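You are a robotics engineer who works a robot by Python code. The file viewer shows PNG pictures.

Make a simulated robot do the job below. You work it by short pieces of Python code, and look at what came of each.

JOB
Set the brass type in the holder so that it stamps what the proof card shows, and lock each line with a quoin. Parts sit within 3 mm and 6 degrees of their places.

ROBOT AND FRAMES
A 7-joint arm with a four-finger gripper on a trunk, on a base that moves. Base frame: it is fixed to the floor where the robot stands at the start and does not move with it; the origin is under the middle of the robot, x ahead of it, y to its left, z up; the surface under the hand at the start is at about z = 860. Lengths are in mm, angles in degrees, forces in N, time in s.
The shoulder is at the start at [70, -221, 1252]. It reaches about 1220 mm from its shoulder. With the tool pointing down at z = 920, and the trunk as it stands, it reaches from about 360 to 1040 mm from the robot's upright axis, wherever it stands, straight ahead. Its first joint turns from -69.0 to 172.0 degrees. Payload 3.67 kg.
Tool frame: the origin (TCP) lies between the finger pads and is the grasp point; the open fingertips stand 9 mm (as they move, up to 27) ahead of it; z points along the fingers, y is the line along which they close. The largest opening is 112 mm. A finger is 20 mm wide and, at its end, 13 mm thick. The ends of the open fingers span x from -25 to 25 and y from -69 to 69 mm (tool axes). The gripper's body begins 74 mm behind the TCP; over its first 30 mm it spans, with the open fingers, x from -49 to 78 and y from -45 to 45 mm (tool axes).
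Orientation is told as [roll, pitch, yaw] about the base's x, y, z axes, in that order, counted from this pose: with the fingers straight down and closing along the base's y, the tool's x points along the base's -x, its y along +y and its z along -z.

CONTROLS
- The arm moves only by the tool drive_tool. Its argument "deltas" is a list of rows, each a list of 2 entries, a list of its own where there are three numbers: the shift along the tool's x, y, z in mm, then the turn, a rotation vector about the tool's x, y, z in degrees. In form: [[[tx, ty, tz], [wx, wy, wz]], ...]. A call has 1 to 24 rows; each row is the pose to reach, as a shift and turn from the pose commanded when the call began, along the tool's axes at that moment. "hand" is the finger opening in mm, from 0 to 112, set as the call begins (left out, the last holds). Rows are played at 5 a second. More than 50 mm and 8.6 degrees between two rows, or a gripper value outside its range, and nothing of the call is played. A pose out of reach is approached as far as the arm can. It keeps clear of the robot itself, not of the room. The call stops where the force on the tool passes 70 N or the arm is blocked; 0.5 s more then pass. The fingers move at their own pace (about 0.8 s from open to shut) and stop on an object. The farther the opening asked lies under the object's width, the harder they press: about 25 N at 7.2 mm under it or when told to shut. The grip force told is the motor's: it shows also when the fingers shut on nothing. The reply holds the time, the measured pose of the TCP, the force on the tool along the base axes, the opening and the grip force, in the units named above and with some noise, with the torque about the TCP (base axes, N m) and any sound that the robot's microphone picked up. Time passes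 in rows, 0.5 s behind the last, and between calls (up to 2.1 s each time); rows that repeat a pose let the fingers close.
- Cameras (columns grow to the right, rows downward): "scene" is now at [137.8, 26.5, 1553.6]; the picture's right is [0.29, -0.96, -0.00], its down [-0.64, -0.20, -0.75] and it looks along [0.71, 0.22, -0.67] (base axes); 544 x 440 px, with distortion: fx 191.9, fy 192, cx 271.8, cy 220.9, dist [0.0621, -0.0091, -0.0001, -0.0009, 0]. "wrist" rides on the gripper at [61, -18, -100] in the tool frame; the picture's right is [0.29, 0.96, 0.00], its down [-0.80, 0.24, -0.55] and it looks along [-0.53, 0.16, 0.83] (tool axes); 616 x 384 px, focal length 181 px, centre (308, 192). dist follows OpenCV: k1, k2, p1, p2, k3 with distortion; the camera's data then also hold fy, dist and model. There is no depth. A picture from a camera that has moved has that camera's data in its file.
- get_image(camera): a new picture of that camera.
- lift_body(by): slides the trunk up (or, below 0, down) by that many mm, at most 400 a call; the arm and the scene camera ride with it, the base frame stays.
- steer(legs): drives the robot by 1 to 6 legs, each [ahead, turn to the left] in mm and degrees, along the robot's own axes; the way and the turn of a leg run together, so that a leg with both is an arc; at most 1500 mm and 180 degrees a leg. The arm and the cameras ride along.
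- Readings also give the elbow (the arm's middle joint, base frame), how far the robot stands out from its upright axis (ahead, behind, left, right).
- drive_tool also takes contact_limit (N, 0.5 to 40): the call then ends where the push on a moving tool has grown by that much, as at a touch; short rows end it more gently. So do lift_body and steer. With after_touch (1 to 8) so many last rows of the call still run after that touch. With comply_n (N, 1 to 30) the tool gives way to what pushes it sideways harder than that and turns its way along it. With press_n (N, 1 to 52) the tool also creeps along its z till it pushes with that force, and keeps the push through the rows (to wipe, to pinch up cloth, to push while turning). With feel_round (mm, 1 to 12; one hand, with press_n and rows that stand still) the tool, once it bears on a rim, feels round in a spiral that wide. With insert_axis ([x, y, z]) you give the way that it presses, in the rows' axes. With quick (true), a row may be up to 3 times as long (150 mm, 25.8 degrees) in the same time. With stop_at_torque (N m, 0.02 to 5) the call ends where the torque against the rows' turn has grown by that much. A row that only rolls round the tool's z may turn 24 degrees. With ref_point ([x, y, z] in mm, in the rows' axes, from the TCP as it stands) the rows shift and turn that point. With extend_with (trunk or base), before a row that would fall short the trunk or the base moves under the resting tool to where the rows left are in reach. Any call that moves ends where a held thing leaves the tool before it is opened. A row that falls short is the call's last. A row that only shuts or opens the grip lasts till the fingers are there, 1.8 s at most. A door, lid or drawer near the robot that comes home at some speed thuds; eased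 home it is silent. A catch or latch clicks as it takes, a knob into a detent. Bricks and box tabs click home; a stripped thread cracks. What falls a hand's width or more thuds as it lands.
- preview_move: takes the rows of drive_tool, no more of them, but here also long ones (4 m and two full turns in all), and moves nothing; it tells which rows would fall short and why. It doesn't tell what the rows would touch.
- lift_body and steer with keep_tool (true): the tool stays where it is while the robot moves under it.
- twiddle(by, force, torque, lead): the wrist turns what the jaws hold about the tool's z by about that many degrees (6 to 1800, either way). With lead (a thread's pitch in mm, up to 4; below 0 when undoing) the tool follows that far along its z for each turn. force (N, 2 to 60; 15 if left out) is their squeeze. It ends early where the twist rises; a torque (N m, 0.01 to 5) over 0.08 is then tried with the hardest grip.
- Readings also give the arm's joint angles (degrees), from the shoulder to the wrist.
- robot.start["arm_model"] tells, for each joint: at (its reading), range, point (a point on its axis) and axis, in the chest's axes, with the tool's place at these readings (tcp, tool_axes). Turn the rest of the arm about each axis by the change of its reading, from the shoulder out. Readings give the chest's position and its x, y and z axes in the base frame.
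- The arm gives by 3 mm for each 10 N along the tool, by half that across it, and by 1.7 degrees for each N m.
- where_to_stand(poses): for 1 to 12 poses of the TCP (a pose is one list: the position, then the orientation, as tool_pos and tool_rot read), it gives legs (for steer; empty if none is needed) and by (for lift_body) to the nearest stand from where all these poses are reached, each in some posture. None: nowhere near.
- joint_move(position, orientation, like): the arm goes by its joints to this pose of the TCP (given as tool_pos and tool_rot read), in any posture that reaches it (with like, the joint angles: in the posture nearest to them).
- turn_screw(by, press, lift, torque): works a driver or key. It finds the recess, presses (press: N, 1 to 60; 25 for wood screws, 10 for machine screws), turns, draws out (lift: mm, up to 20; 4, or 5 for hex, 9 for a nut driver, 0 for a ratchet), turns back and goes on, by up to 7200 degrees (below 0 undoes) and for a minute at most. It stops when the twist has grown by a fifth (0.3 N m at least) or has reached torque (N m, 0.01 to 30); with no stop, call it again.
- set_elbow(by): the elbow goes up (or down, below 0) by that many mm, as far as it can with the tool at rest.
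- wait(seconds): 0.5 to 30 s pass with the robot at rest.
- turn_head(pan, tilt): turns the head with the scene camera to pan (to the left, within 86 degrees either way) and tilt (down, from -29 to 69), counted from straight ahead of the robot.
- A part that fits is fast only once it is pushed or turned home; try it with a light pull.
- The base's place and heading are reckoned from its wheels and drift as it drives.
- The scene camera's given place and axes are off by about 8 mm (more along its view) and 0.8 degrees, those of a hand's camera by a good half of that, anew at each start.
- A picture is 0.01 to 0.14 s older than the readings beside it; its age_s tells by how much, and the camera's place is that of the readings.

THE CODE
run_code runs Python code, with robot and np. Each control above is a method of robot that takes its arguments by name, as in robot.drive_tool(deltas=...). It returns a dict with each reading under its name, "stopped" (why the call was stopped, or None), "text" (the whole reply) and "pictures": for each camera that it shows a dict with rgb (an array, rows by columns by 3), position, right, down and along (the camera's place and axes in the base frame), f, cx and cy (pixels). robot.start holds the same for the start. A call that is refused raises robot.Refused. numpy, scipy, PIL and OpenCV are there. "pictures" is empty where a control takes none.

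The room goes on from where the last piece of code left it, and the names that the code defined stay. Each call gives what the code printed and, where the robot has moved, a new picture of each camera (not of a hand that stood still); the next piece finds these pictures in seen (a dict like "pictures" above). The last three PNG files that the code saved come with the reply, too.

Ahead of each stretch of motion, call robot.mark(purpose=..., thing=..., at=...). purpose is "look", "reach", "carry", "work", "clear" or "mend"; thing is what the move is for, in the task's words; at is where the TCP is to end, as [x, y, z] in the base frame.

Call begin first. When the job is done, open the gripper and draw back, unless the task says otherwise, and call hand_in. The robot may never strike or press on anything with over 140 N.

Request:
begin()

```text
The code runs in /workdir/runs/start0.
t: 0.0
tool_pos: [688.3, -200.6, 1116.4]
tool_rot: [0.1, -0.1, 0.0]
wrist_force: [-0.7, -0.7, -0.5]
wrist_torque: [0.02, -0.01, -0.01]
grip_width: 112.0
grip_force: 0.1
joint angles: [150.4, 2.3, 4.3, 111.4, -6.6, -39.4, 7.7]
elbow: [357.1, -240.7, 1684.8]
trunk travel left (down, up): [-700.0, 140.0]
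robot x, y, heading: [2.0, -0.8, -0.0]
stands out: [749.0, 280.0, 300.0, 301.0]
chest position: [-0.8, 0.2, 1250.7]
chest axes: [[1.0, 0.0, -0.0002], [0.0, 1.0, 0.0003], [0.0002, -0.0003, 1.0]]
head pan, tilt: [17.1, 41.8]
at 0 s; pictures: scene, wrist
```

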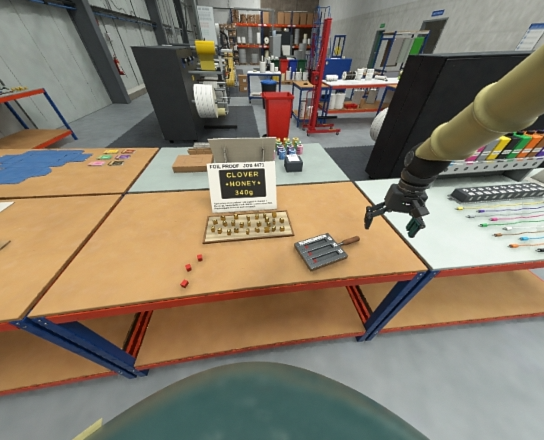

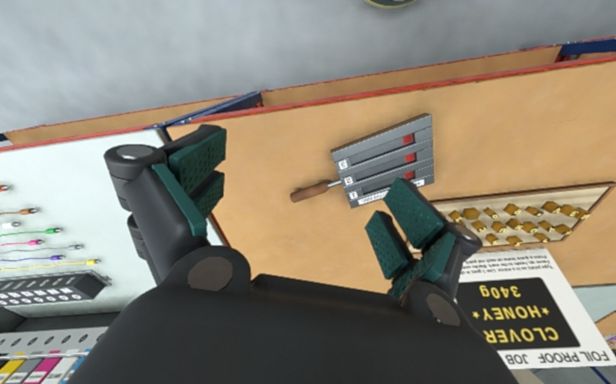

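```python
from PIL import Image
import cv2, os
print(robot.start.keys())
for k,v in robot.start['pictures'].items():
    print(k,{a:b for a,b in v.items() if a!='rgb'})
print(robot.start['arm_model'])
def crop(p,box,s,name):
    im=Image.fromarray(np.asarray(p['rgb']).astype(np.uint8)).crop(box)
    im=im.resize((im.width*s,im.height*s),Image.BICUBIC); im.save(name)
P=robot.start['pictures']
crop(P['scene'],(170,140,370,300),6,'a.png')
crop(P['wrist'],(280,100,616,384),4,'b.png')
print(os.getcwd())
```

```text
dict_keys(['stopped', 'text', 't', 'tool_pos', 'tool_rot', 'wrist_force', 'wrist_torque', 'grip_width', 'grip_force', 'joint angles', 'elbow', 'trunk travel left (down, up)', 'robot x, y, heading', 'stands out', 'chest position', 'chest axes', 'head pan, tilt', 'pictures', 'arm_model'])
scene {'position': array([ 137.8,   26.5, 1553.6]), 'right': array([ 2.940e-01, -9.558e-01, -3.000e-04]), 'down': array([-0.6369, -0.1956, -0.7458]), 'along': array([ 0.7127,  0.2194, -0.6662]), 'f': 191.9, 'cx': 271.8, 'cy': 220.9, 'fy': 192.0, 'dist': array([ 0.0621, -0.0091, -0.0001, -0.0009,  0.    ]), 'model': 'radial', 'age_s': 0.094}
wrist {'position': array([ 626.7, -217.8, 1215.8]), 'right': array([-2.890e-01,  9.573e-01, -4.000e-04]), 'down': array([0.797 , 0.2408, 0.5538]), 'along': array([ 0.5303,  0.1598, -0.8327]), 'f': 180.7, 'cx': 308.0, 'cy': 192.0, 'age_s': 0.102}
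{'at': [150.44, 2.35, 4.34, 111.41, -6.59, -39.4, 7.73], 'range': [[-66.0, 170.0], [-23.0, 147.0], [-147.0, 147.0], [2.0, 144.0], [-164.0, 164.0], [-115.0, 115.0], [-172.0, 172.0]], 'point': [[69.8, -135.8, 0.1], [69.8, -221.1, 0.2], [146.7, -227.5, 135.8], [357.8, -239.5, 434.3], [482.8, -226.8, 338.6], [688.2, -199.1, 86.4], [688.2, -199.1, 31.4]], 'axis': [[0.0, -1.0, 0.0003], [0.8699, -0.0001, -0.4932], [0.4928, -0.0407, 0.8692], [-0.0457, 0.9963, 0.0726], [0.6291, 0.0851, -0.7726], [0.1344, -0.9909, 0.0003], [0.0001, -0.0003, -1.0]], 'slides': [False, False, False, False, False, False, False], 'tcp': [688.2, -199.1, -135.1], 'tool_axes': [[-1.0, 0.0001, -0.0001], [0.0001, 1.0, -0.0003], [0.0001, -0.0003, -1.0]]}
/workdir/runs/start0
at 0 s; pictures: a.png, b.png
```

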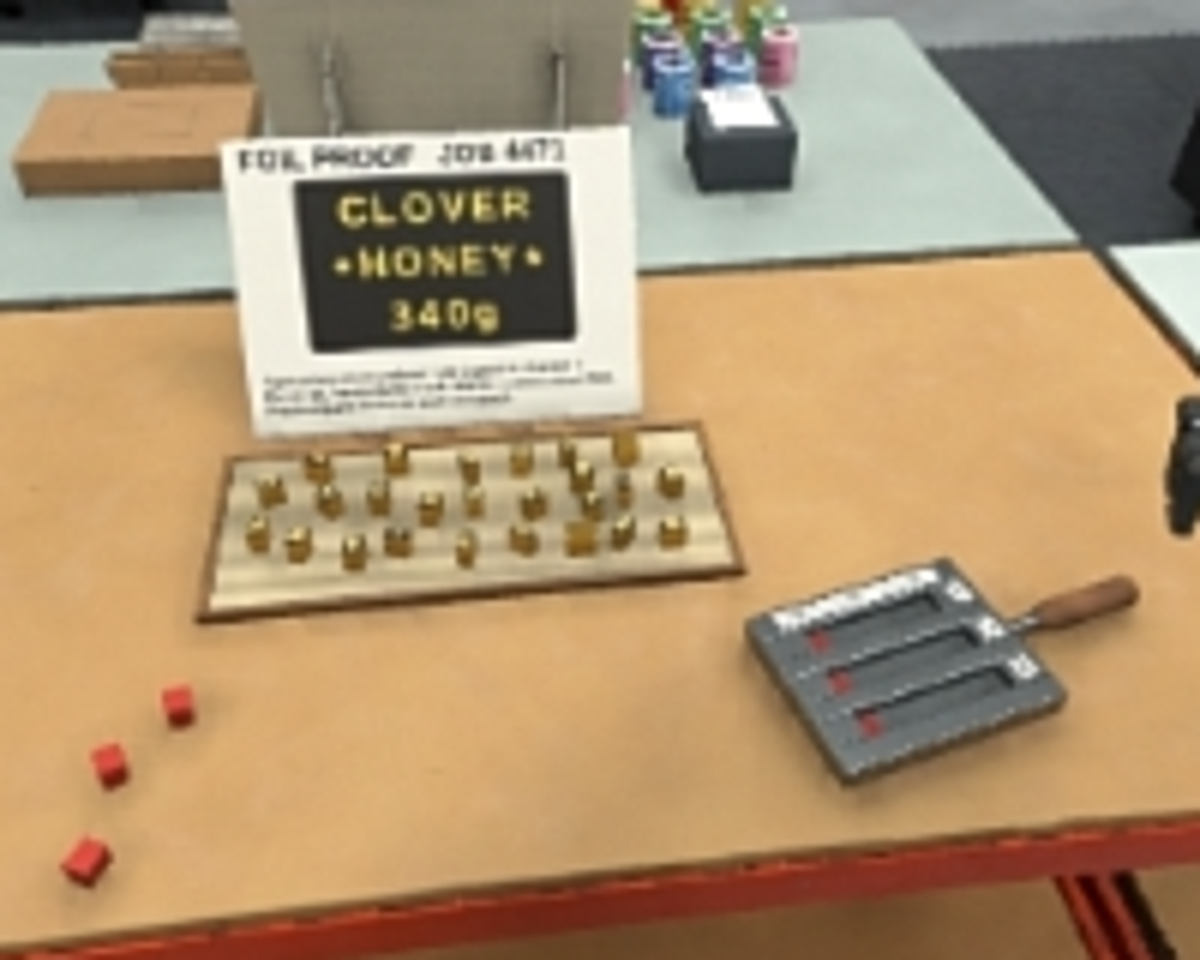

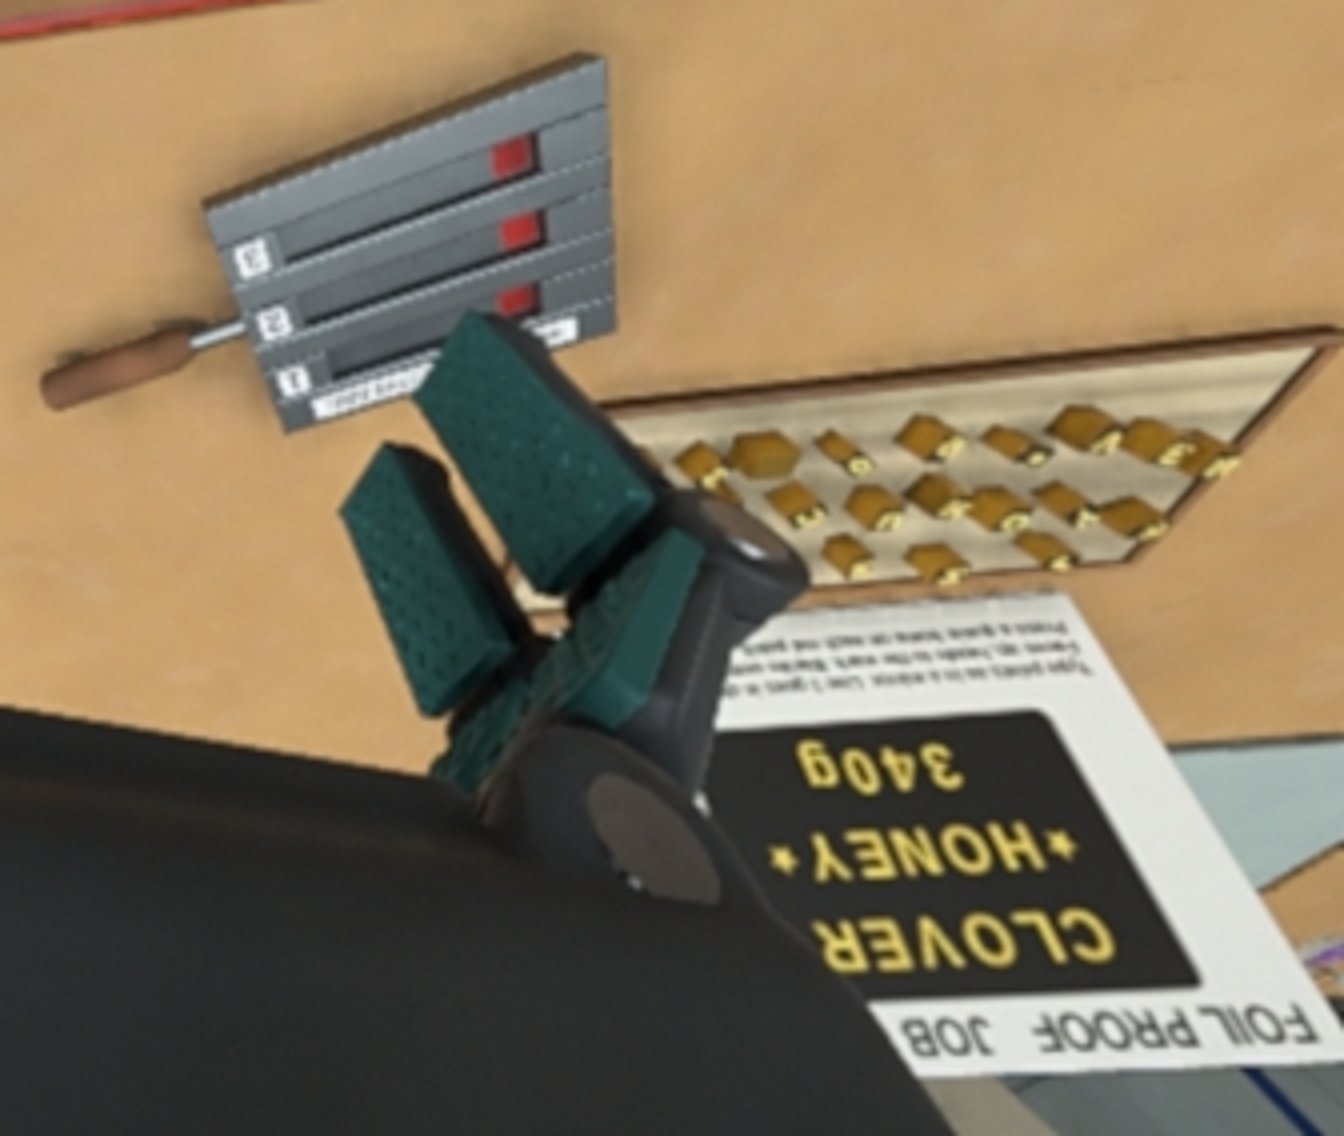

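```python
from scipy.spatial.transform import Rotation as Rot
def camR(p): 
    M=np.array([p['right'],p['down'],p['along']],float)
    u,s,vt=np.linalg.svd(M); return u@vt
def ray(p,u,v):
    if 'dist' in p and p['dist'] is not None:
        K=np.array([[p['f'],0,p['cx']],[0,p.get('fy',p['f']),p['cy']],[0,0,1]])
        x,y=cv2.undistortPoints(np.array([[[u,v]]],float),K,np.array(p['dist'],float))[0,0]
    else: x,y=(u-p['cx'])/p['f'],(v-p['cy'])/p['f']
    d=camR(p).T@np.array([x,y,1.]); return d/np.linalg.norm(d)
def onz(p,u,v,z):
    d=ray(p,u,v); o=np.array(p['position'],float); return o+d*(z-o[2])/d[2]
def proj(p,X):
    X=np.atleast_2d(np.array(X,float)); c=(X-np.array(p['position']))@camR(p).T
    x=c[:,0]/c[:,2]; y=c[:,1]/c[:,2]
    if 'dist' in p and p['dist'] is not None:
        k1,k2,p1,p2,k3=p['dist']; r2=x*x+y*y; g=1+k1*r2+k2*r2**2+k3*r2**3
        x,y=x*g+2*p1*x*y+p2*(r2+2*x*x), y*g+p1*(r2+2*y*y)+2*p2*x*y
    return np.stack([p['f']*x+p['cx'],p.get('fy',p['f'])*y+p['cy']],1)
def tri(obs):
    A=np.zeros((3,3));b=np.zeros(3)
    for p,u,v in obs:
        d=ray(p,u,v);M=np.eye(3)-np.outer(d,d);A+=M;b+=M@np.array(p['position'])
    X=np.linalg.solve(A,b); return X,[ (proj(p,X)[0]-[u,v]).round(1) for p,u,v in obs]
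def avg(cam,n=8):
    ims=[]
    for i in range(n):
        r=robot.get_image(camera=cam); p=r['pictures'][cam]; ims.append(np.asarray(p['rgb'],float))
    p=dict(p); p['rgb']=np.mean(ims,0); return p
r=robot.get_image(camera='wrist'); print(r.keys(), r['text'])
S0=avg('scene'); W0=avg('wrist')
s=lambda x,y:(170+(x+.5)/6-.5,140+(y+.5)/6-.5)
w=lambda x,y:(280+(x+.5)/4-.5,100+(y+.5)/4-.5)
for n,a,b in [('holder near left',(845,772),(605,60)),('holder near right',(1066,697),(207,210)),('holder far left',(747,625),(615,330)),('holder far right',(945,560),(286,432)),('tray near left',(198,617),(1340,332)),('tray far left',(226,459),(1135,563)),('card bl',(254,437),(1062,595))]:
    print(n,tri([(S0,*s(*a)),(W0,*w(*b))]))
for n,a in [('q1',(178,706)),('q2',(111,765)),('q3',(87,860)),('tray nr',(745,572)),('tray fr',(703,422)),('card br',(641,413)),('edge',(0,950)),('edge',(1200,822))]:
    print(n,onz(S0,*s(*a),865))
crop(W0,(430,230,616,384),7,'b.png')
crop(S0,(195,150,305,250),10,'a.png')
```

```text
dict_keys(['stopped', 'text', 'taken', 'pictures']) taken
holder near left (array([625.92798014,   8.94554972, 876.68792135]), [array([0.3, 0.6]), array([0.6, 1.4])])
holder near right (array([ 741.35010337, -133.99889633,  874.12897475]), [array([0.2, 0.3]), array([0.4, 0.7])])
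holder far left (array([740.20455093, 102.86047529, 875.15299737]), [array([0. , 0.1]), array([0.1, 0.3])])
holder far right (array([860.09010713, -37.85503573, 872.30125239]), [array([0.1, 0.2]), array([0.1, 0.5])])
tray near left (array([629.20215289, 521.41046717, 860.41803147]), [array([0.1, 1. ]), array([1. , 2.1])])
tray far left (array([803.36509631, 601.52592283, 863.79886239]), [array([0. , 0.8]), array([0.6, 1.6])])
card bl (array([848.07825829, 600.83014685, 856.25023573]), [array([0. , 0.6]), array([0.4, 1.2])])
q1 [551.11697897 487.99319444 865.        ]
q2 [493.65536832 503.33357435 865.        ]
q3 [426.90653381 473.60339201 865.        ]
tray nr [806.55220421 118.14866005 865.        ]
tray fr [990.30406924 198.95152817 865.        ]
card br [986.29228441 259.63403605 865.        ]
edge [361.39371852 485.91427748 865.        ]
edge [ 669.51818913 -220.09603185  865.        ]
at 0 s; pictures: b.png, a.png
```

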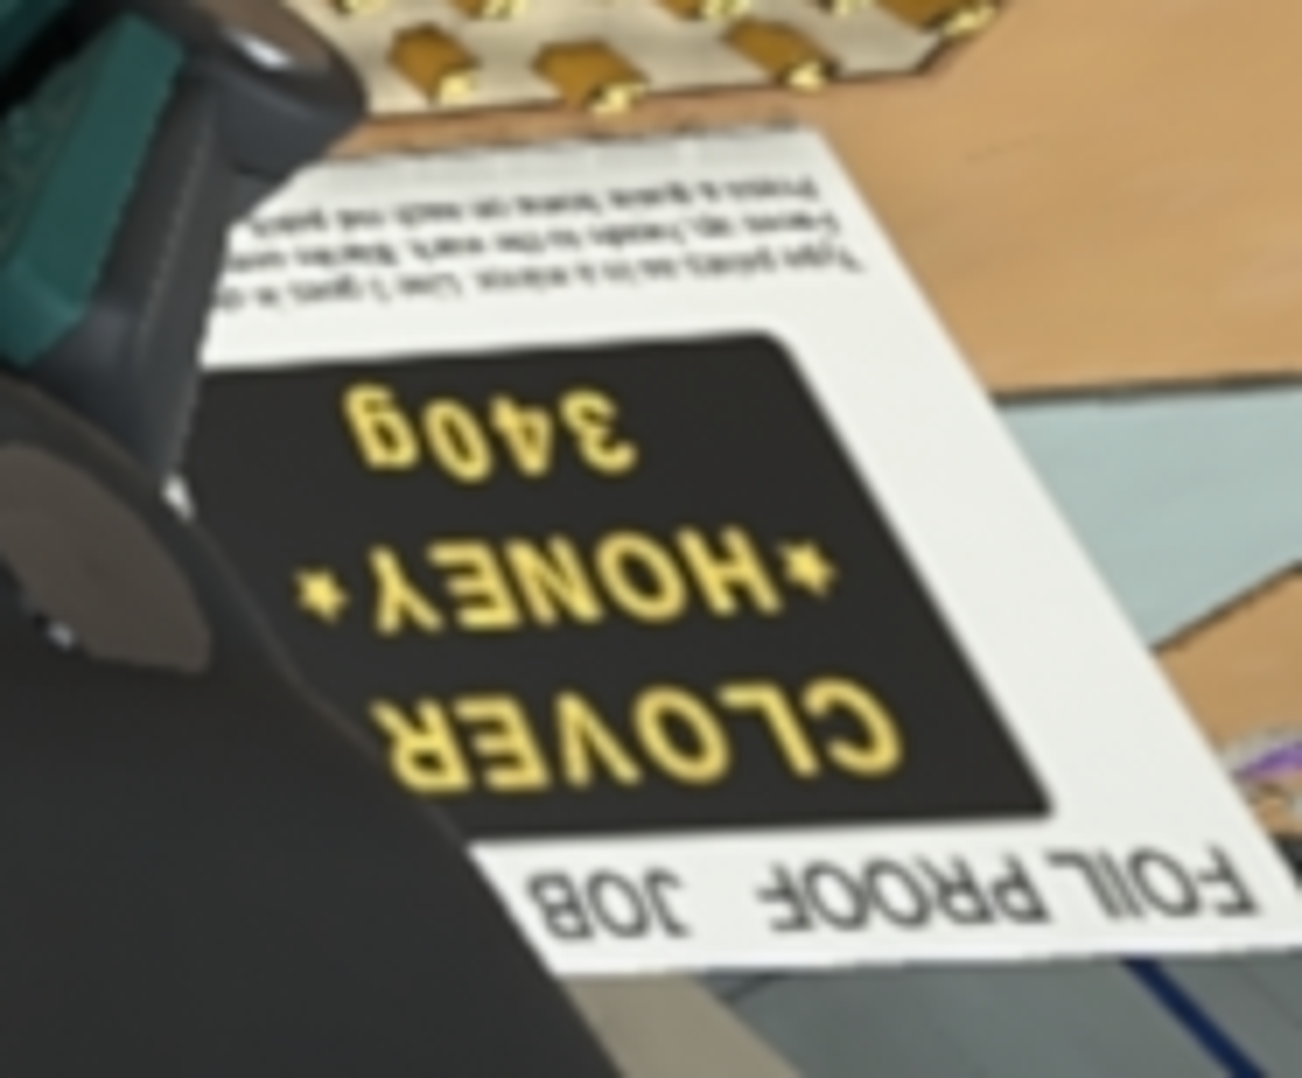

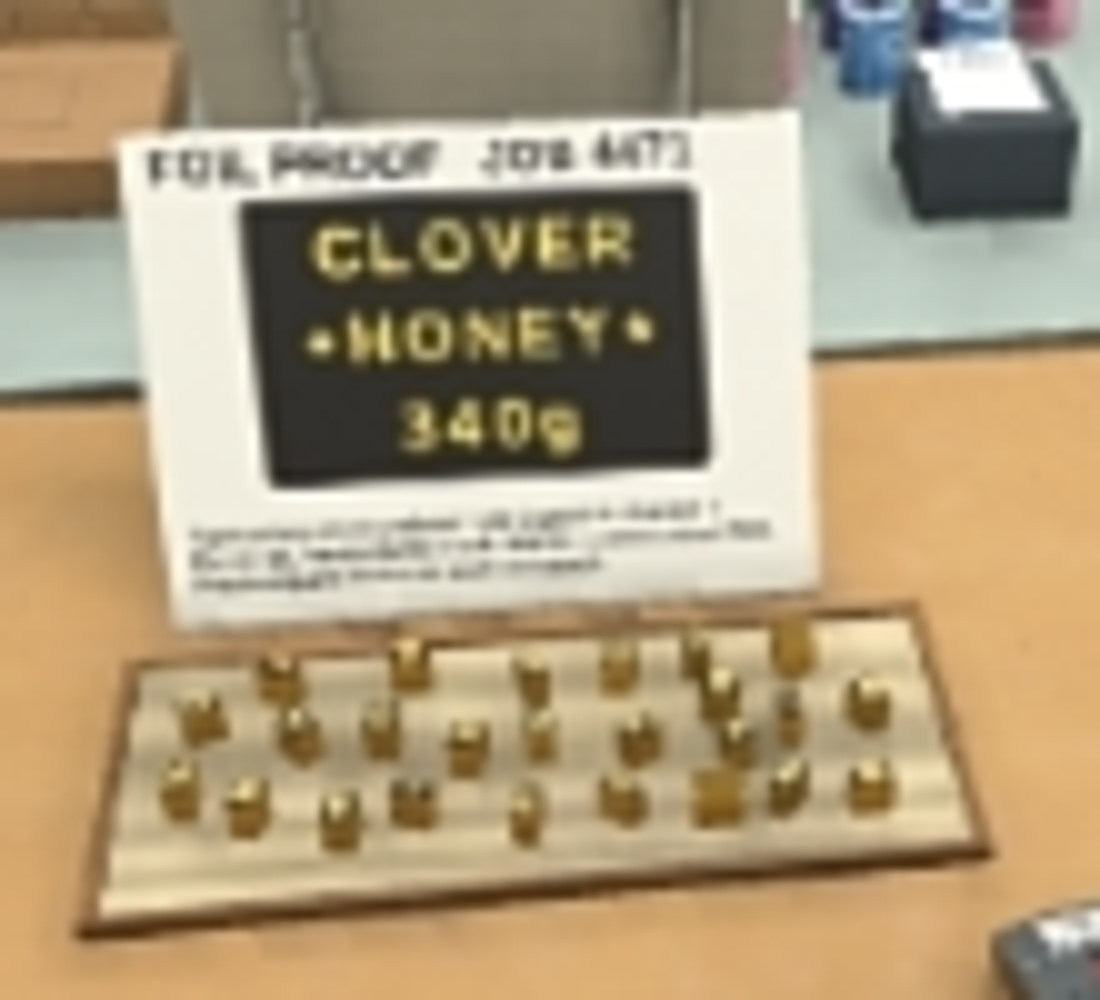

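```python
w7=lambda x,y:(430+(x+.5)/7-.5,230+(y+.5)/7-.5)
s10=lambda x,y:(195+(x+.5)/10-.5,150+(y+.5)/10-.5)
n_=np.array([.916,.4]); l_=np.array([-.4,.916])
for n,a,b in [('black tl',(243,203),(1052,813)),('black bl',(272,488),(775,333)),('card bl',(174,628),(812,125))]:
    X,e=tri([(S0,*s10(*a)),(W0,*w7(*b))]); print(n,X.round(),e,X[:2]@n_,X[:2]@l_)
for z in (100,200,300,400): print(onz(W0,390,7,z))
poses=[[780,560,890,0,0,0],[780,560,890,0,0,120],[940,230,890,0,0,-60],[700,-30,900,0,0,-51],[427,474,880,0,0,0]]
r=robot.where_to_stand(poses=poses); print(r['text'])
```

```text
black tl [ 972.  583. 1059.] [array([-0.1,  0.8]), array([0.8, 2.2])] 1124.122538005342 145.3828659470354
black bl [904. 556. 925.] [array([-0. ,  0.7]), array([0.5, 1.5])] 1050.102579925786 147.60876122953093
card bl [846. 599. 857.] [array([0. , 0.9]), array([0.6, 1.7])] 1014.1312007674254 210.38372333943346
[294.39778494  59.29862689 100.        ]
[324.17930628  34.46455028 200.        ]
[353.96082761   9.63047366 300.        ]
[383.74234895 -15.20360296 400.        ]
legs: [[0.0, 63.4], [167.7, 0.0], [0.0, -33.4]]
by: 0.0
at 0 s; pictures: scene, wrist
```

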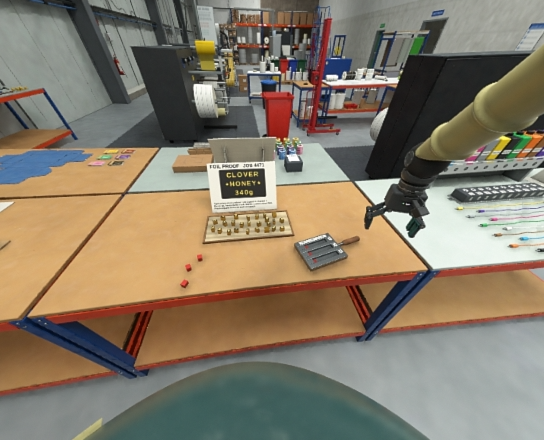

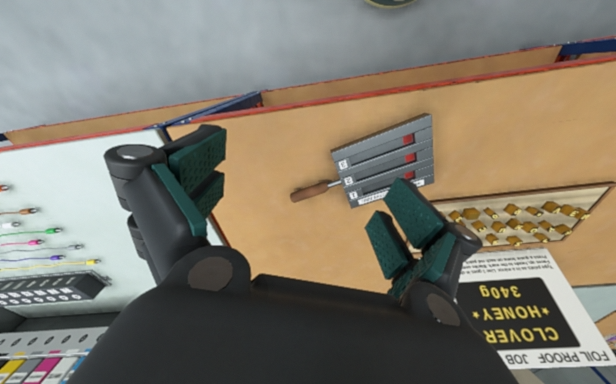

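```python
robot.mark(purpose="reach",thing="brass type in the tray",at=[760,300,1116])
r=robot.steer(legs=[[100,38]]); print(r['text'])
```

```text
t: 2.7
tool_pos: [760.2, 289.4, 1116.9]
tool_rot: [-0.1, 0.0, 37.3]
wrist_force: [-0.1, -0.7, 1.5]
wrist_torque: [0.0, -0.03, -0.02]
grip_width: 112.0
grip_force: 0.0
joint angles: [150.4, 2.4, 4.3, 111.4, -6.6, -39.4, 7.7]
elbow: [522.5, 57.0, 1688.1]
trunk travel left (down, up): [-700.0, 140.0]
robot x, y, heading: [91.5, 33.2, 37.3]
stands out: [749.0, 280.0, 300.0, 302.0]
chest position: [91.9, 29.5, 1251.2]
chest axes: [[0.7951, 0.6064, 0.0], [-0.6064, 0.7951, 0.0004], [0.0003, -0.0004, 1.0]]
head pan, tilt: [17.1, 41.8]
at 3 s; pictures: scene, wrist
```

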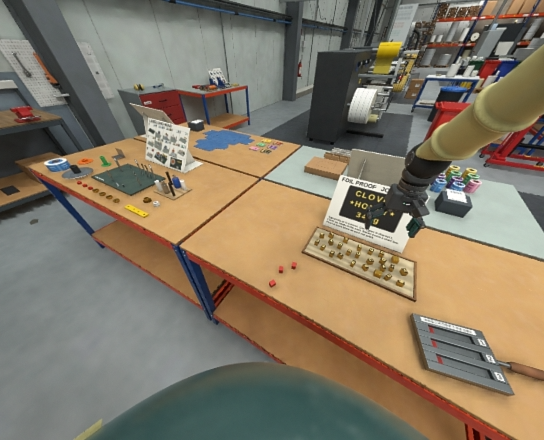

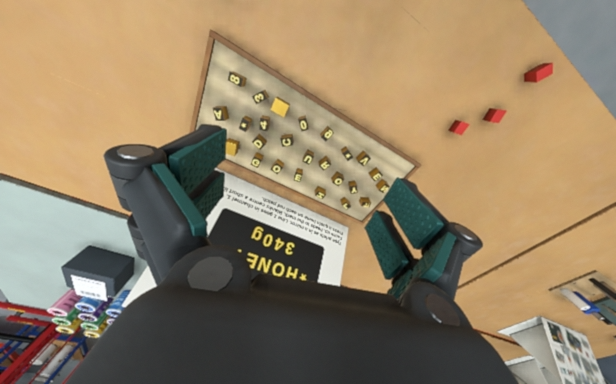

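```python
S1=avg('scene'); W1=avg('wrist',12)
def rect(p,c,ex,ey,wd,ht,s,interp=cv2.INTER_CUBIC):
    # picture of the plane through c; ex = right, ey = up; s px/mm
    c=np.array(c,float);ex=np.array(ex,float);ey=np.array(ey,float)
    i,j=np.meshgrid(np.arange(int(wd*s)),np.arange(int(ht*s)))
    X=c+((i+.5)/s-wd/2)[...,None]*ex+(ht/2-(j+.5)/s)[...,None]*ey
    uv=proj(p,X.reshape(-1,3)).reshape(*i.shape,2).astype(np.float32)
    return np.clip(cv2.remap(np.asarray(p['rgb'],np.float32),uv[...,0],uv[...,1],interp),0,255).astype(np.uint8)
def dirv(a): a=np.radians(a); return np.array([np.cos(a),np.sin(a),0])
def top(p,c,up,wd,ht,s): return rect(p,c,dirv(up-90),dirv(up),wd,ht,s)
def save(a,n): Image.fromarray(np.asarray(a).astype(np.uint8)).save(n)
save(top(W1,[808,360,885],23.6,480,240,3),'a.png')
ey=dirv(23.6)*np.sin(np.radians(29))+np.array([0,0,np.cos(np.radians(29))])
save(rect(W1,np.array([917,430,858])+ey*90,dirv(23.6-90),ey,420,220,3),'b.png')
crop(S1,(390,300,544,410),8,'c.png')
```

```text
at 3 s; pictures: a.png, b.png, c.png
```

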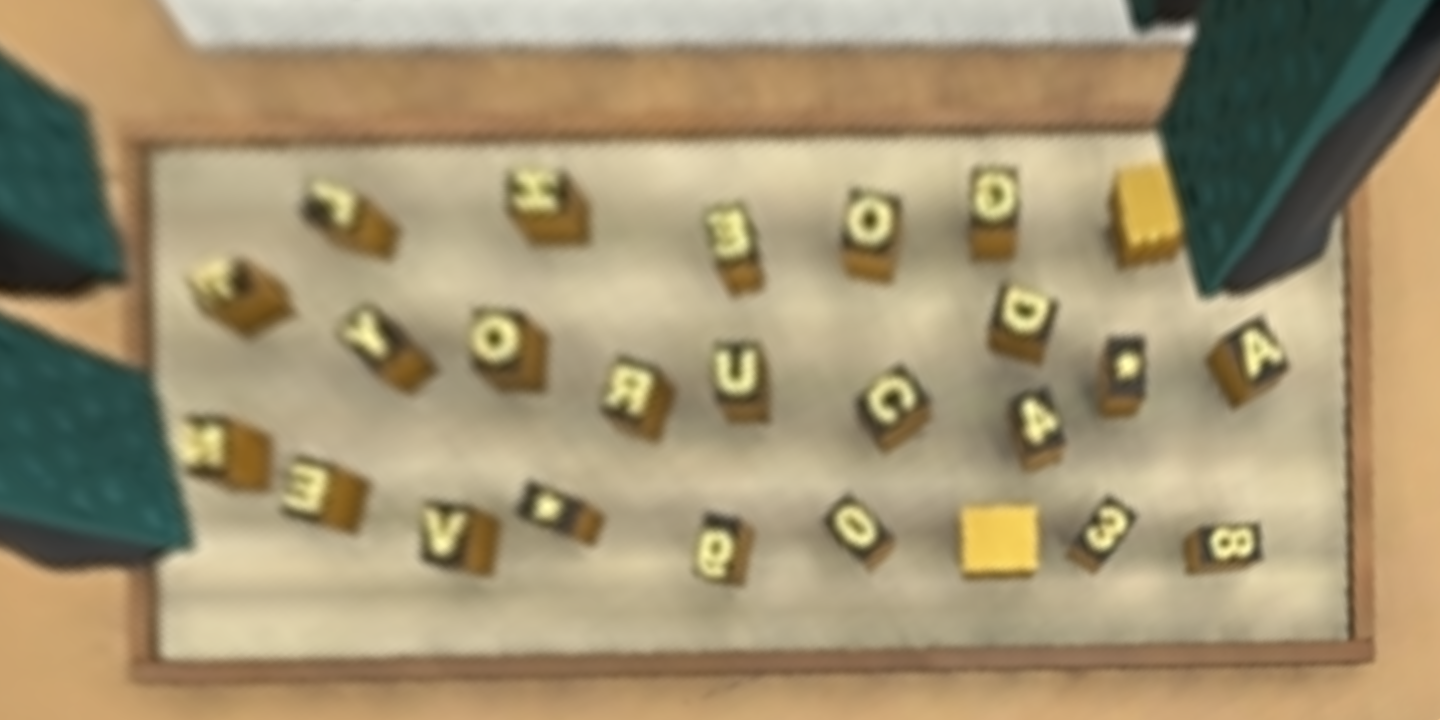

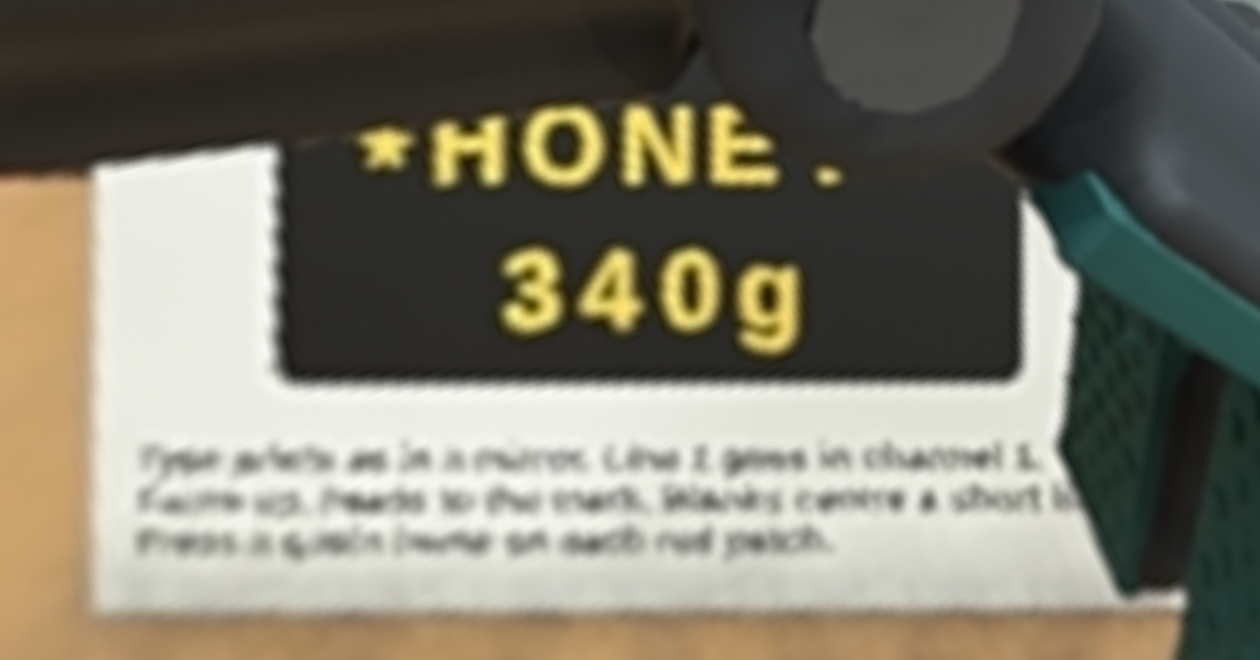

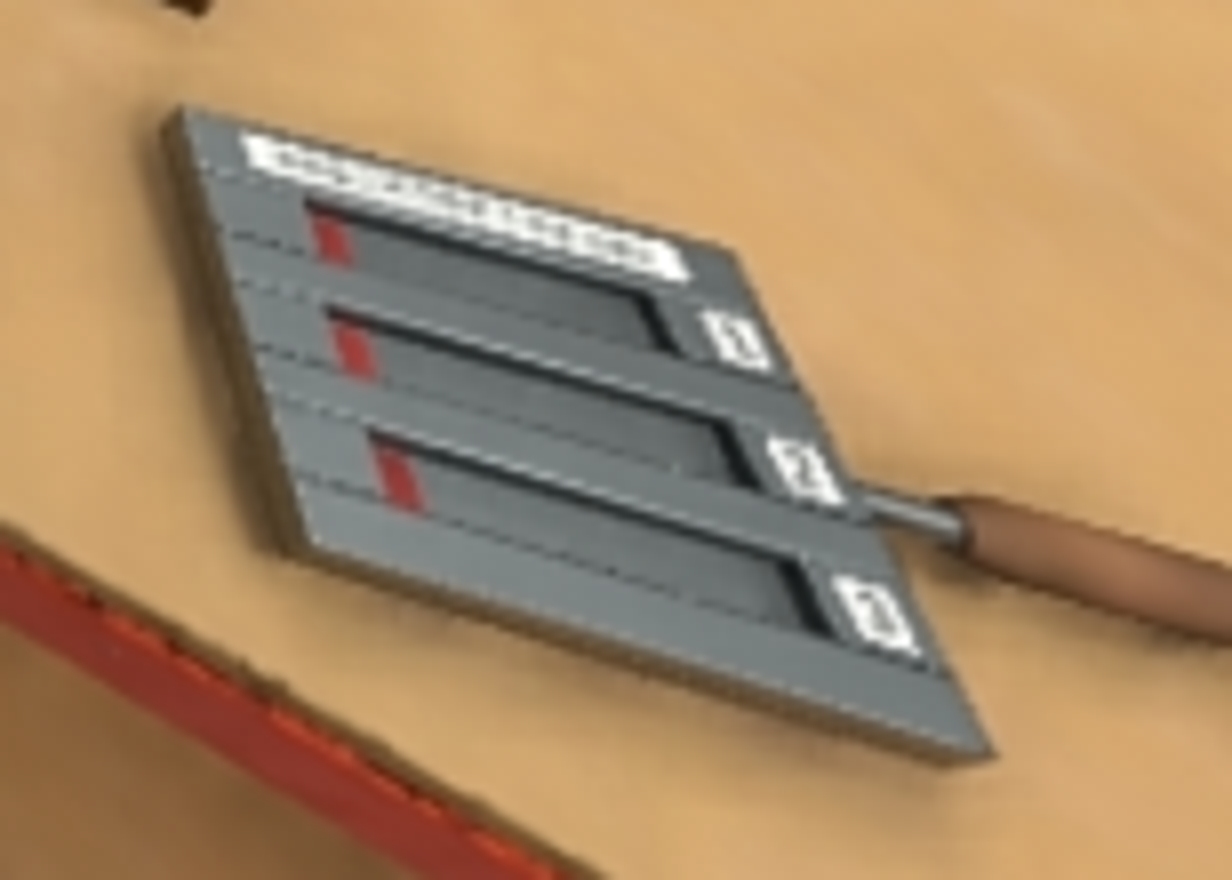

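```python
R0=np.diag([-1.,1,-1])
def Rof(rpy): return Rot.from_euler('xyz',rpy,degrees=True).as_matrix()@R0
def Ryt(yaw,tilt=0): return Rof([0,tilt,yaw])
LOG=[]; VIEWS={}
cur={'p':np.array(r['tool_pos'],float),'R':Rof(r['tool_rot'])}   # commanded pose, as reckoned
last=r
def brief(r):
    print('t',r['t'],'pos',r['tool_pos'],'rot',r['tool_rot'],'F',r['wrist_force'],'T',r['wrist_torque'],'grip',r['grip_width'],r['grip_force'],'stopped',r['stopped'],'j',r['joint angles'])
    extra=[l for l in r['text'].split('\n') if not any(l.startswith(k) for k in ['t:','tool_','wrist_','grip_','joint','elbow','trunk','robot x','stands','chest','head'])]
    if extra: print('   ',extra)
def rows_of(poses):
    return [[(cur['R'].T@(np.array(p,float)-cur['p'])).round(3).tolist(), np.degrees(Rot.from_matrix(cur['R'].T@R).as_rotvec()).round(3).tolist()] for p,R in poses]
def play(poses,**kw):
    global last
    r=robot.drive_tool(deltas=rows_of(poses),**kw); last=r; LOG.append({k:v for k,v in r.items() if k!='pictures'})
    if r['stopped'] is None and not any(k in kw for k in('press_n','comply_n')): cur['p'],cur['R']=np.array(poses[-1][0],float),poses[-1][1]
    else: cur['p'],cur['R']=np.array(r['tool_pos'],float),Rof(r['tool_rot'])
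    brief(r); return r
def line(p0,y0,p1,y1,step=40,astep=8,t0=0,t1=0,nmin=1):
    p0=np.array(p0,float);p1=np.array(p1,float)
    n=max(nmin,int(np.ceil(np.linalg.norm(p1-p0)/step)),int(np.ceil(np.hypot(y1-y0,t1-t0)/astep)))
    return [(p0+(p1-p0)*k/n,Ryt(y0+(y1-y0)*k/n,t0+(t1-t0)*k/n)) for k in range(1,n+1)]
def snap(name,n=8):
    p=avg('wrist',n); p['tp']=np.array(last['tool_pos'],float); p['tR']=Rof(last['tool_rot']); p['grip']=last['grip_width']; VIEWS[name]=p; return p
W1['tp']=cur['p'].copy();W1['tR']=cur['R'].copy();VIEWS['w1']=W1
robot.mark(purpose="reach",thing="type C",at=[826,315,1010])
r=play(line(cur['p'],37.3,[826,315,1010],59,step=30),hand=36)
p=snap('c1')
crop(p,(0,0,616,384),2,'a.png')
save(top(p,[808,360,888],23.6,480,240,3),'b.png')
print(p['position'],p['tR'].T@(p['position']-p['tp']),camR(p)@p['tR'])
```

```text
t 4.3 pos [826.6, 315.9, 1010.9] rot [0.3, 0.1, 58.9] F [0.5, -0.6, 0.8] T [-0.04, 0.01, -0.01] grip 35.6 0.2 stopped None j [136.2, 7.1, 6.5, 101.9, -16.1, -35.9, -8.5]
[ 810.3  253.5 1109.1] [ 62.02185638 -17.76067009 -98.18624104] [[ 0.28746926  0.95778888  0.00137148]
 [-0.79656717  0.23987504 -0.55492405]
 [-0.53182907  0.15843113  0.83189988]]
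at 4 s; pictures: scene, wrist, a.png, b.png
```

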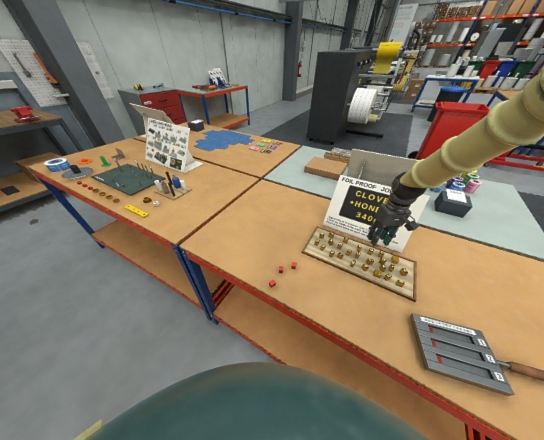

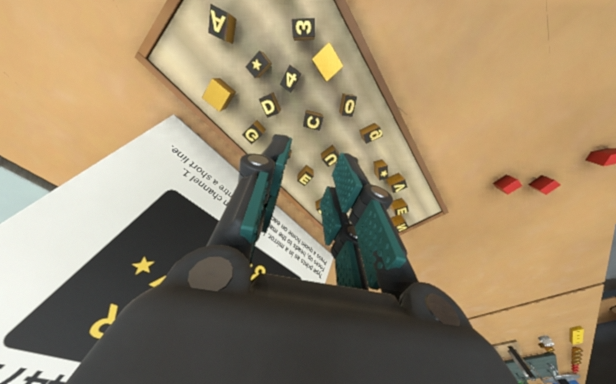

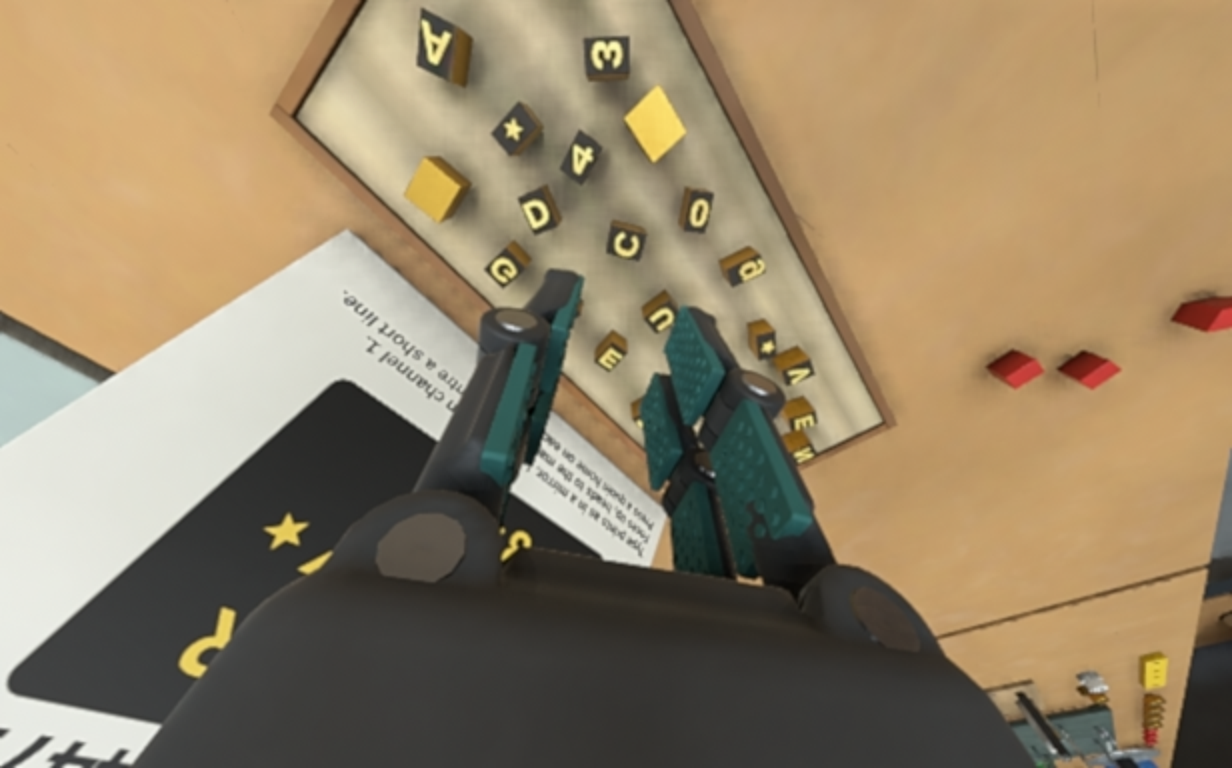

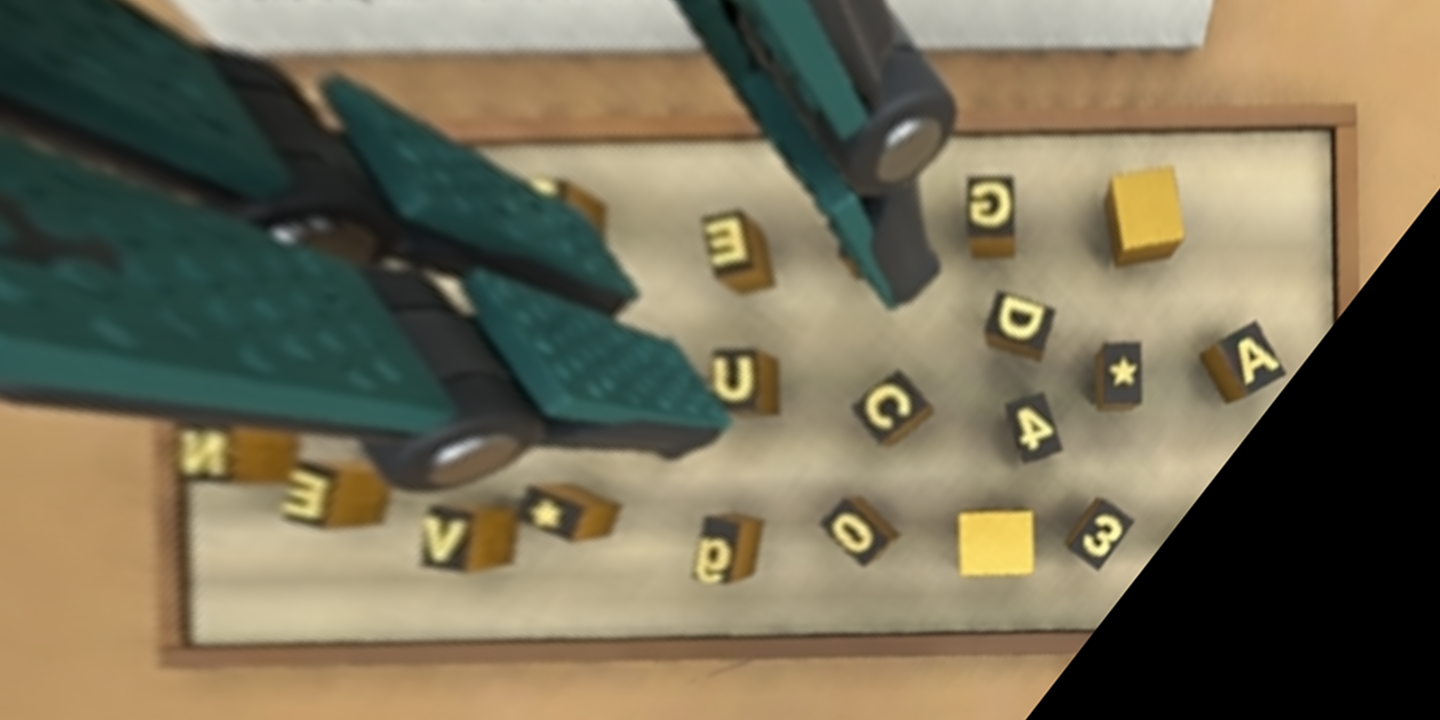

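```python
from PIL import ImageDraw
def toolcam(p):
    q=dict(p); q['position']=np.array([62.,-17.8,-98.4]); M=np.array([[0.2875,0.9578,0.0014],[-0.7966,0.2399,-0.5549],[-0.5318,0.1584,0.8319]])
    q['right'],q['down'],q['along']=M; return q
def grid(a,wd,ht,s,step=10,x0=0,y0=0,sx=1,sy=1,col=(255,0,255)):
    im=Image.fromarray(a); d=ImageDraw.Draw(im)
    for g in np.arange(-1000,1000,step):
        px=(wd/2+sx*(g-x0))*s
        if 0<=px<im.width:
            d.text((px+2,2),str(g),fill=col)
            for h in np.arange(-1000,1000,step):
                py=(ht/2-sy*(h-y0))*s
                if 0<=py<im.height: d.line([px-3,py,px+3,py],fill=col); d.line([px,py-3,px,py+3],fill=col)
        py=(ht/2-sy*(g-y0))*s
        if 0<=py<im.height: d.text((2,py+2),str(g),fill=col)
    return np.array(im)
q=toolcam(p)
a=rect(q,[0,17.8,0],[1,0,0],[0,0,-1],100,100,9); save(grid(a,100,100,9,sy=-1),'a.png')
crop(p,(230,90,420,300),5,'b.png')
save(top(p,[840,265,888],23.6,150,130,8),'c.png')
```

```text
at 4 s; pictures: a.png, b.png, c.png
```

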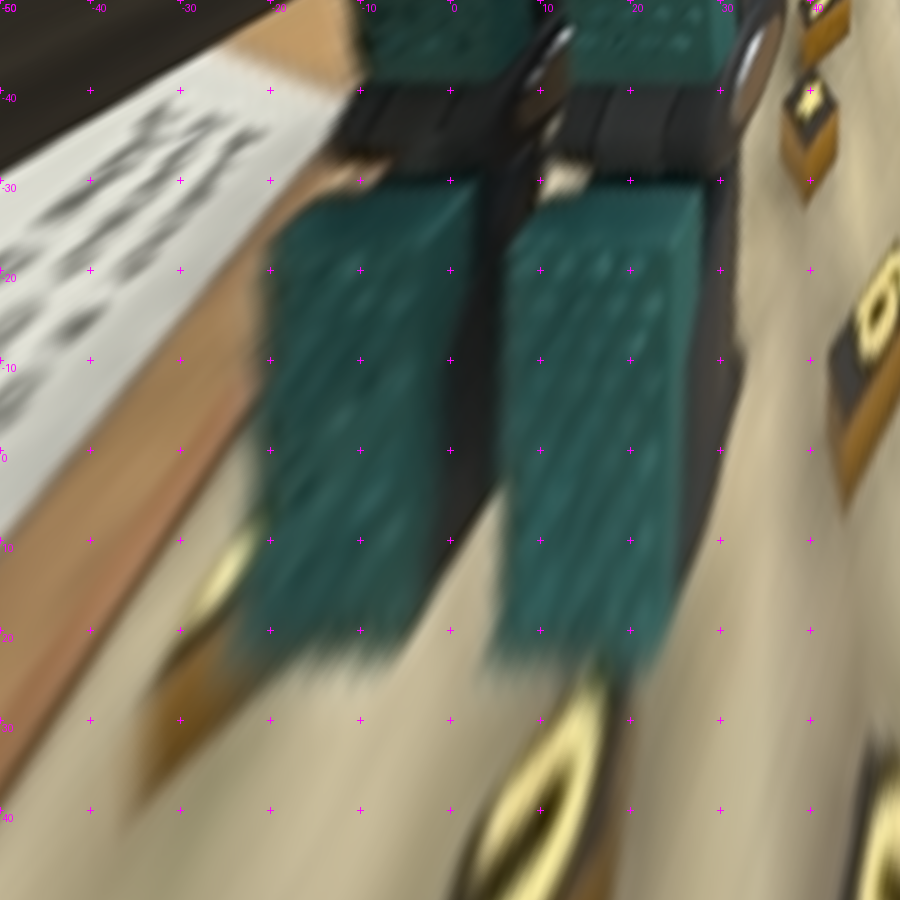

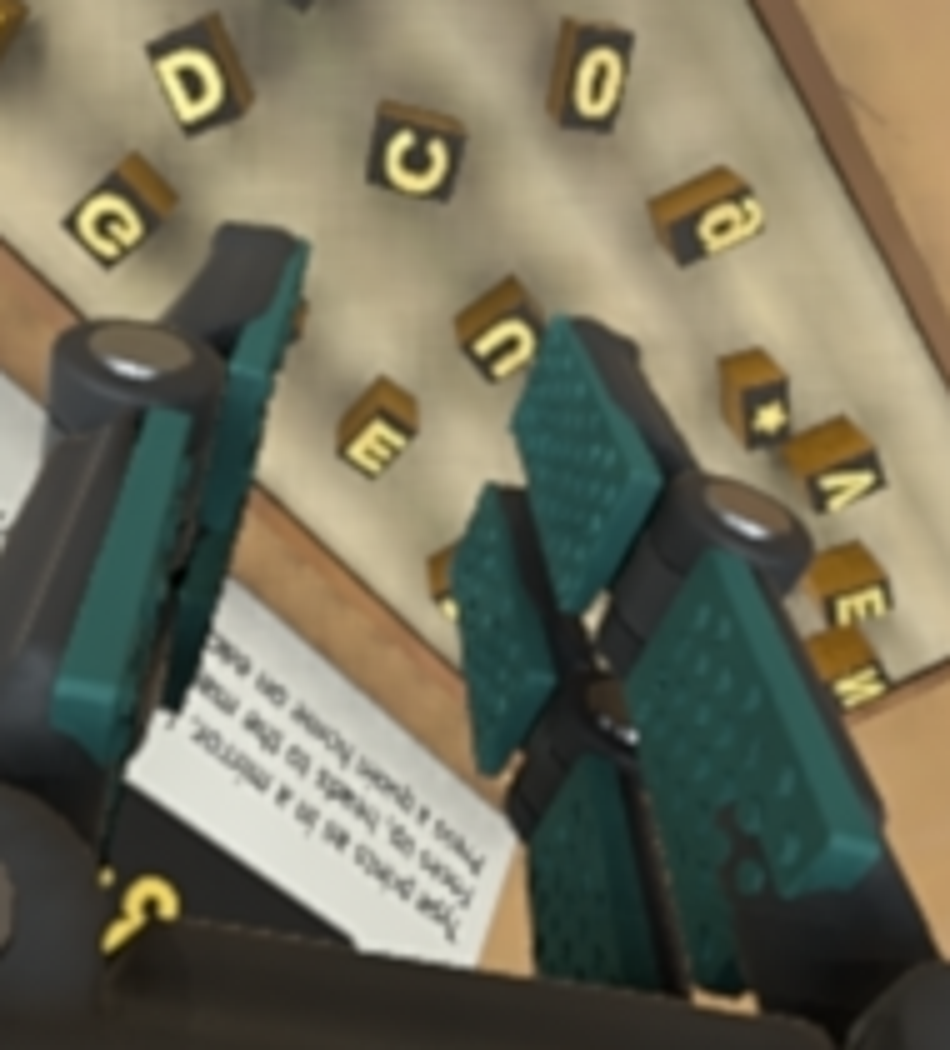

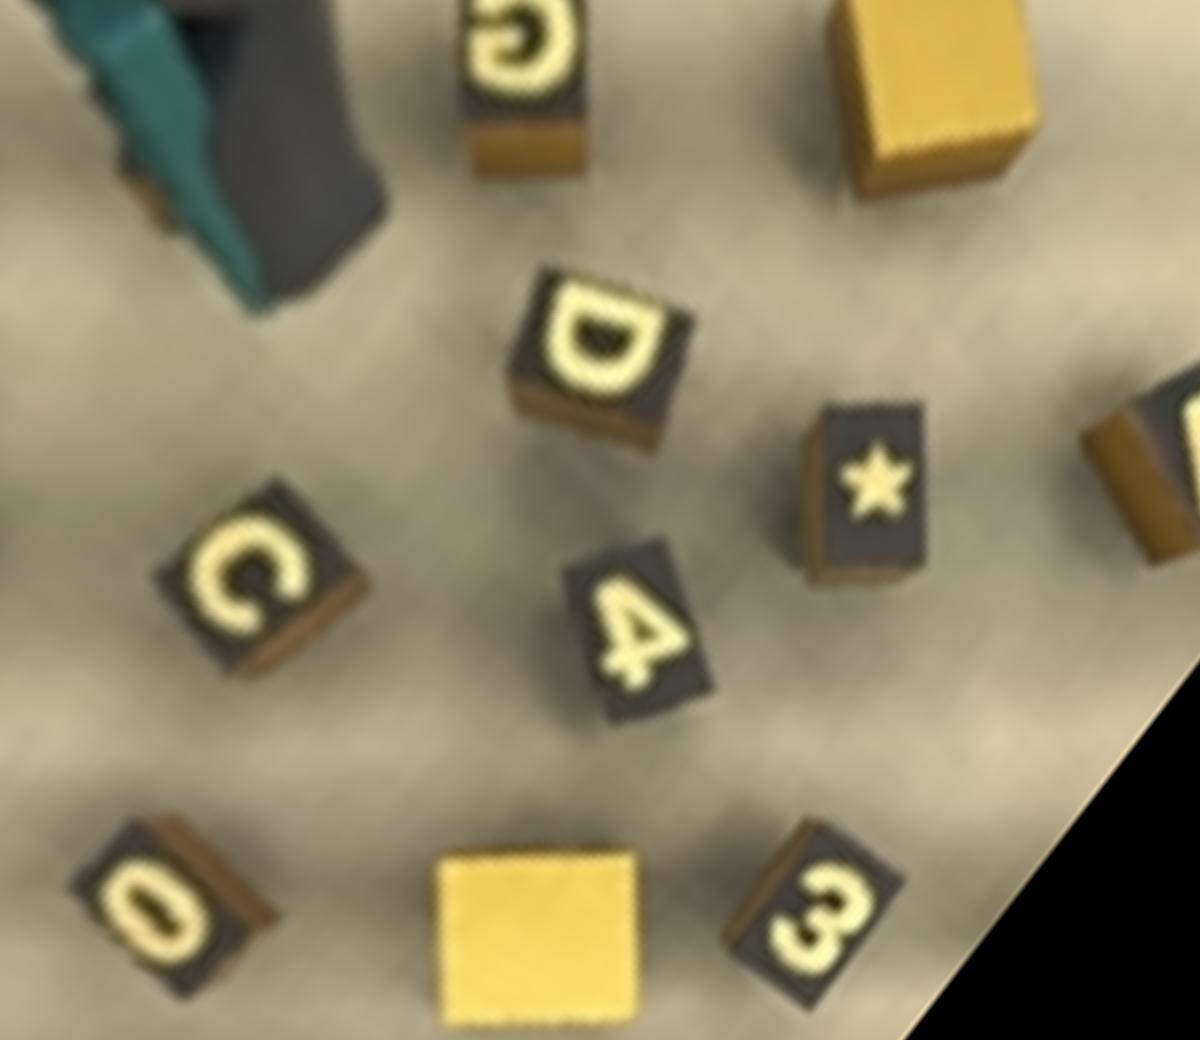

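```python
for i in range(4):
    g=robot.get_image(camera='wrist')['pictures']['wrist']; print(g['position'],g['right'],g['down'],g['along'],g['f'],g['age_s'])
print(last['pictures']['wrist']['position'], W1['position'])
for k in ('w1',):
    v=VIEWS[k]; print(v['tR'].T@(v['position']-v['tp']), camR(v)@v['tR'])
v=P['wrist']; tR=Rof(robot.start['tool_rot']); print(tR.T@(v['position']-robot.start['tool_pos']),camR(v)@tR)
save(top(W1,[840,265,888],23.6,150,130,8),'a.png')
import subprocess
print(subprocess.run('fc-list | head -30; python -c "import matplotlib; print(matplotlib.__file__)"; nproc',shell=True,capture_output=True,text=True))
```

```text
[ 810.3  253.5 1109.1] [-0.9686  0.2486  0.0042] [0.209  0.8053 0.5548] [ 0.1346  0.5382 -0.832 ] 180.7 0.101
[ 810.3  253.5 1109.1] [-0.9686  0.2486  0.0042] [0.209  0.8053 0.5548] [ 0.1346  0.5382 -0.832 ] 180.7 0.101
[ 810.3  253.5 1109.1] [-0.9686  0.2486  0.0042] [0.209  0.8053 0.5548] [ 0.1346  0.5382 -0.832 ] 180.7 0.101
[ 810.3  253.5 1109.1] [-0.9686  0.2486  0.0042] [0.209  0.8053 0.5548] [ 0.1346  0.5382 -0.832 ] 180.7 0.101
Traceback (most recent call last):
  File "code8", line 4, in <module>
    print(last['pictures']['wrist']['position'], W1['position'])
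          ~~~~~~~~~~~~~~~~^^^^^^^^^
KeyError: 'wrist'
at 4 s; pictures: none, as the robot has not moved
```

```python
for k in ('w1',):
    v=VIEWS[k]; print(v['tR'].T@(v['position']-v['tp']), camR(v)@v['tR'])
v=P['wrist']; tR=Rof(robot.start['tool_rot']); print(tR.T@(v['position']-robot.start['tool_pos']),camR(v)@tR)
print(seen['wrist']['position'])
save(top(W1,[840,265,888],23.6,150,130,8),'a.png')
import subprocess
print(subprocess.run('fc-list | head -30; python -c "import matplotlib; print(matplotlib.__file__)"; nproc',shell=True,capture_output=True,text=True))
```

```text
[ 60.27732837 -18.24096389 -99.06831442] [[ 0.28719662  0.95786538 -0.00346616]
 [-0.79776162  0.2371867  -0.55436348]
 [-0.53018346  0.16197649  0.83226746]]
[ 61.42642054 -17.02630078 -99.53722892] [[ 0.28900764  0.95732556  0.00153426]
 [-0.79801008  0.24179646 -0.55200941]
 [-0.52882369  0.15831058  0.83383647]]
[ 810.3  253.5 1109.1]
at 4 s; pictures: a.png
```

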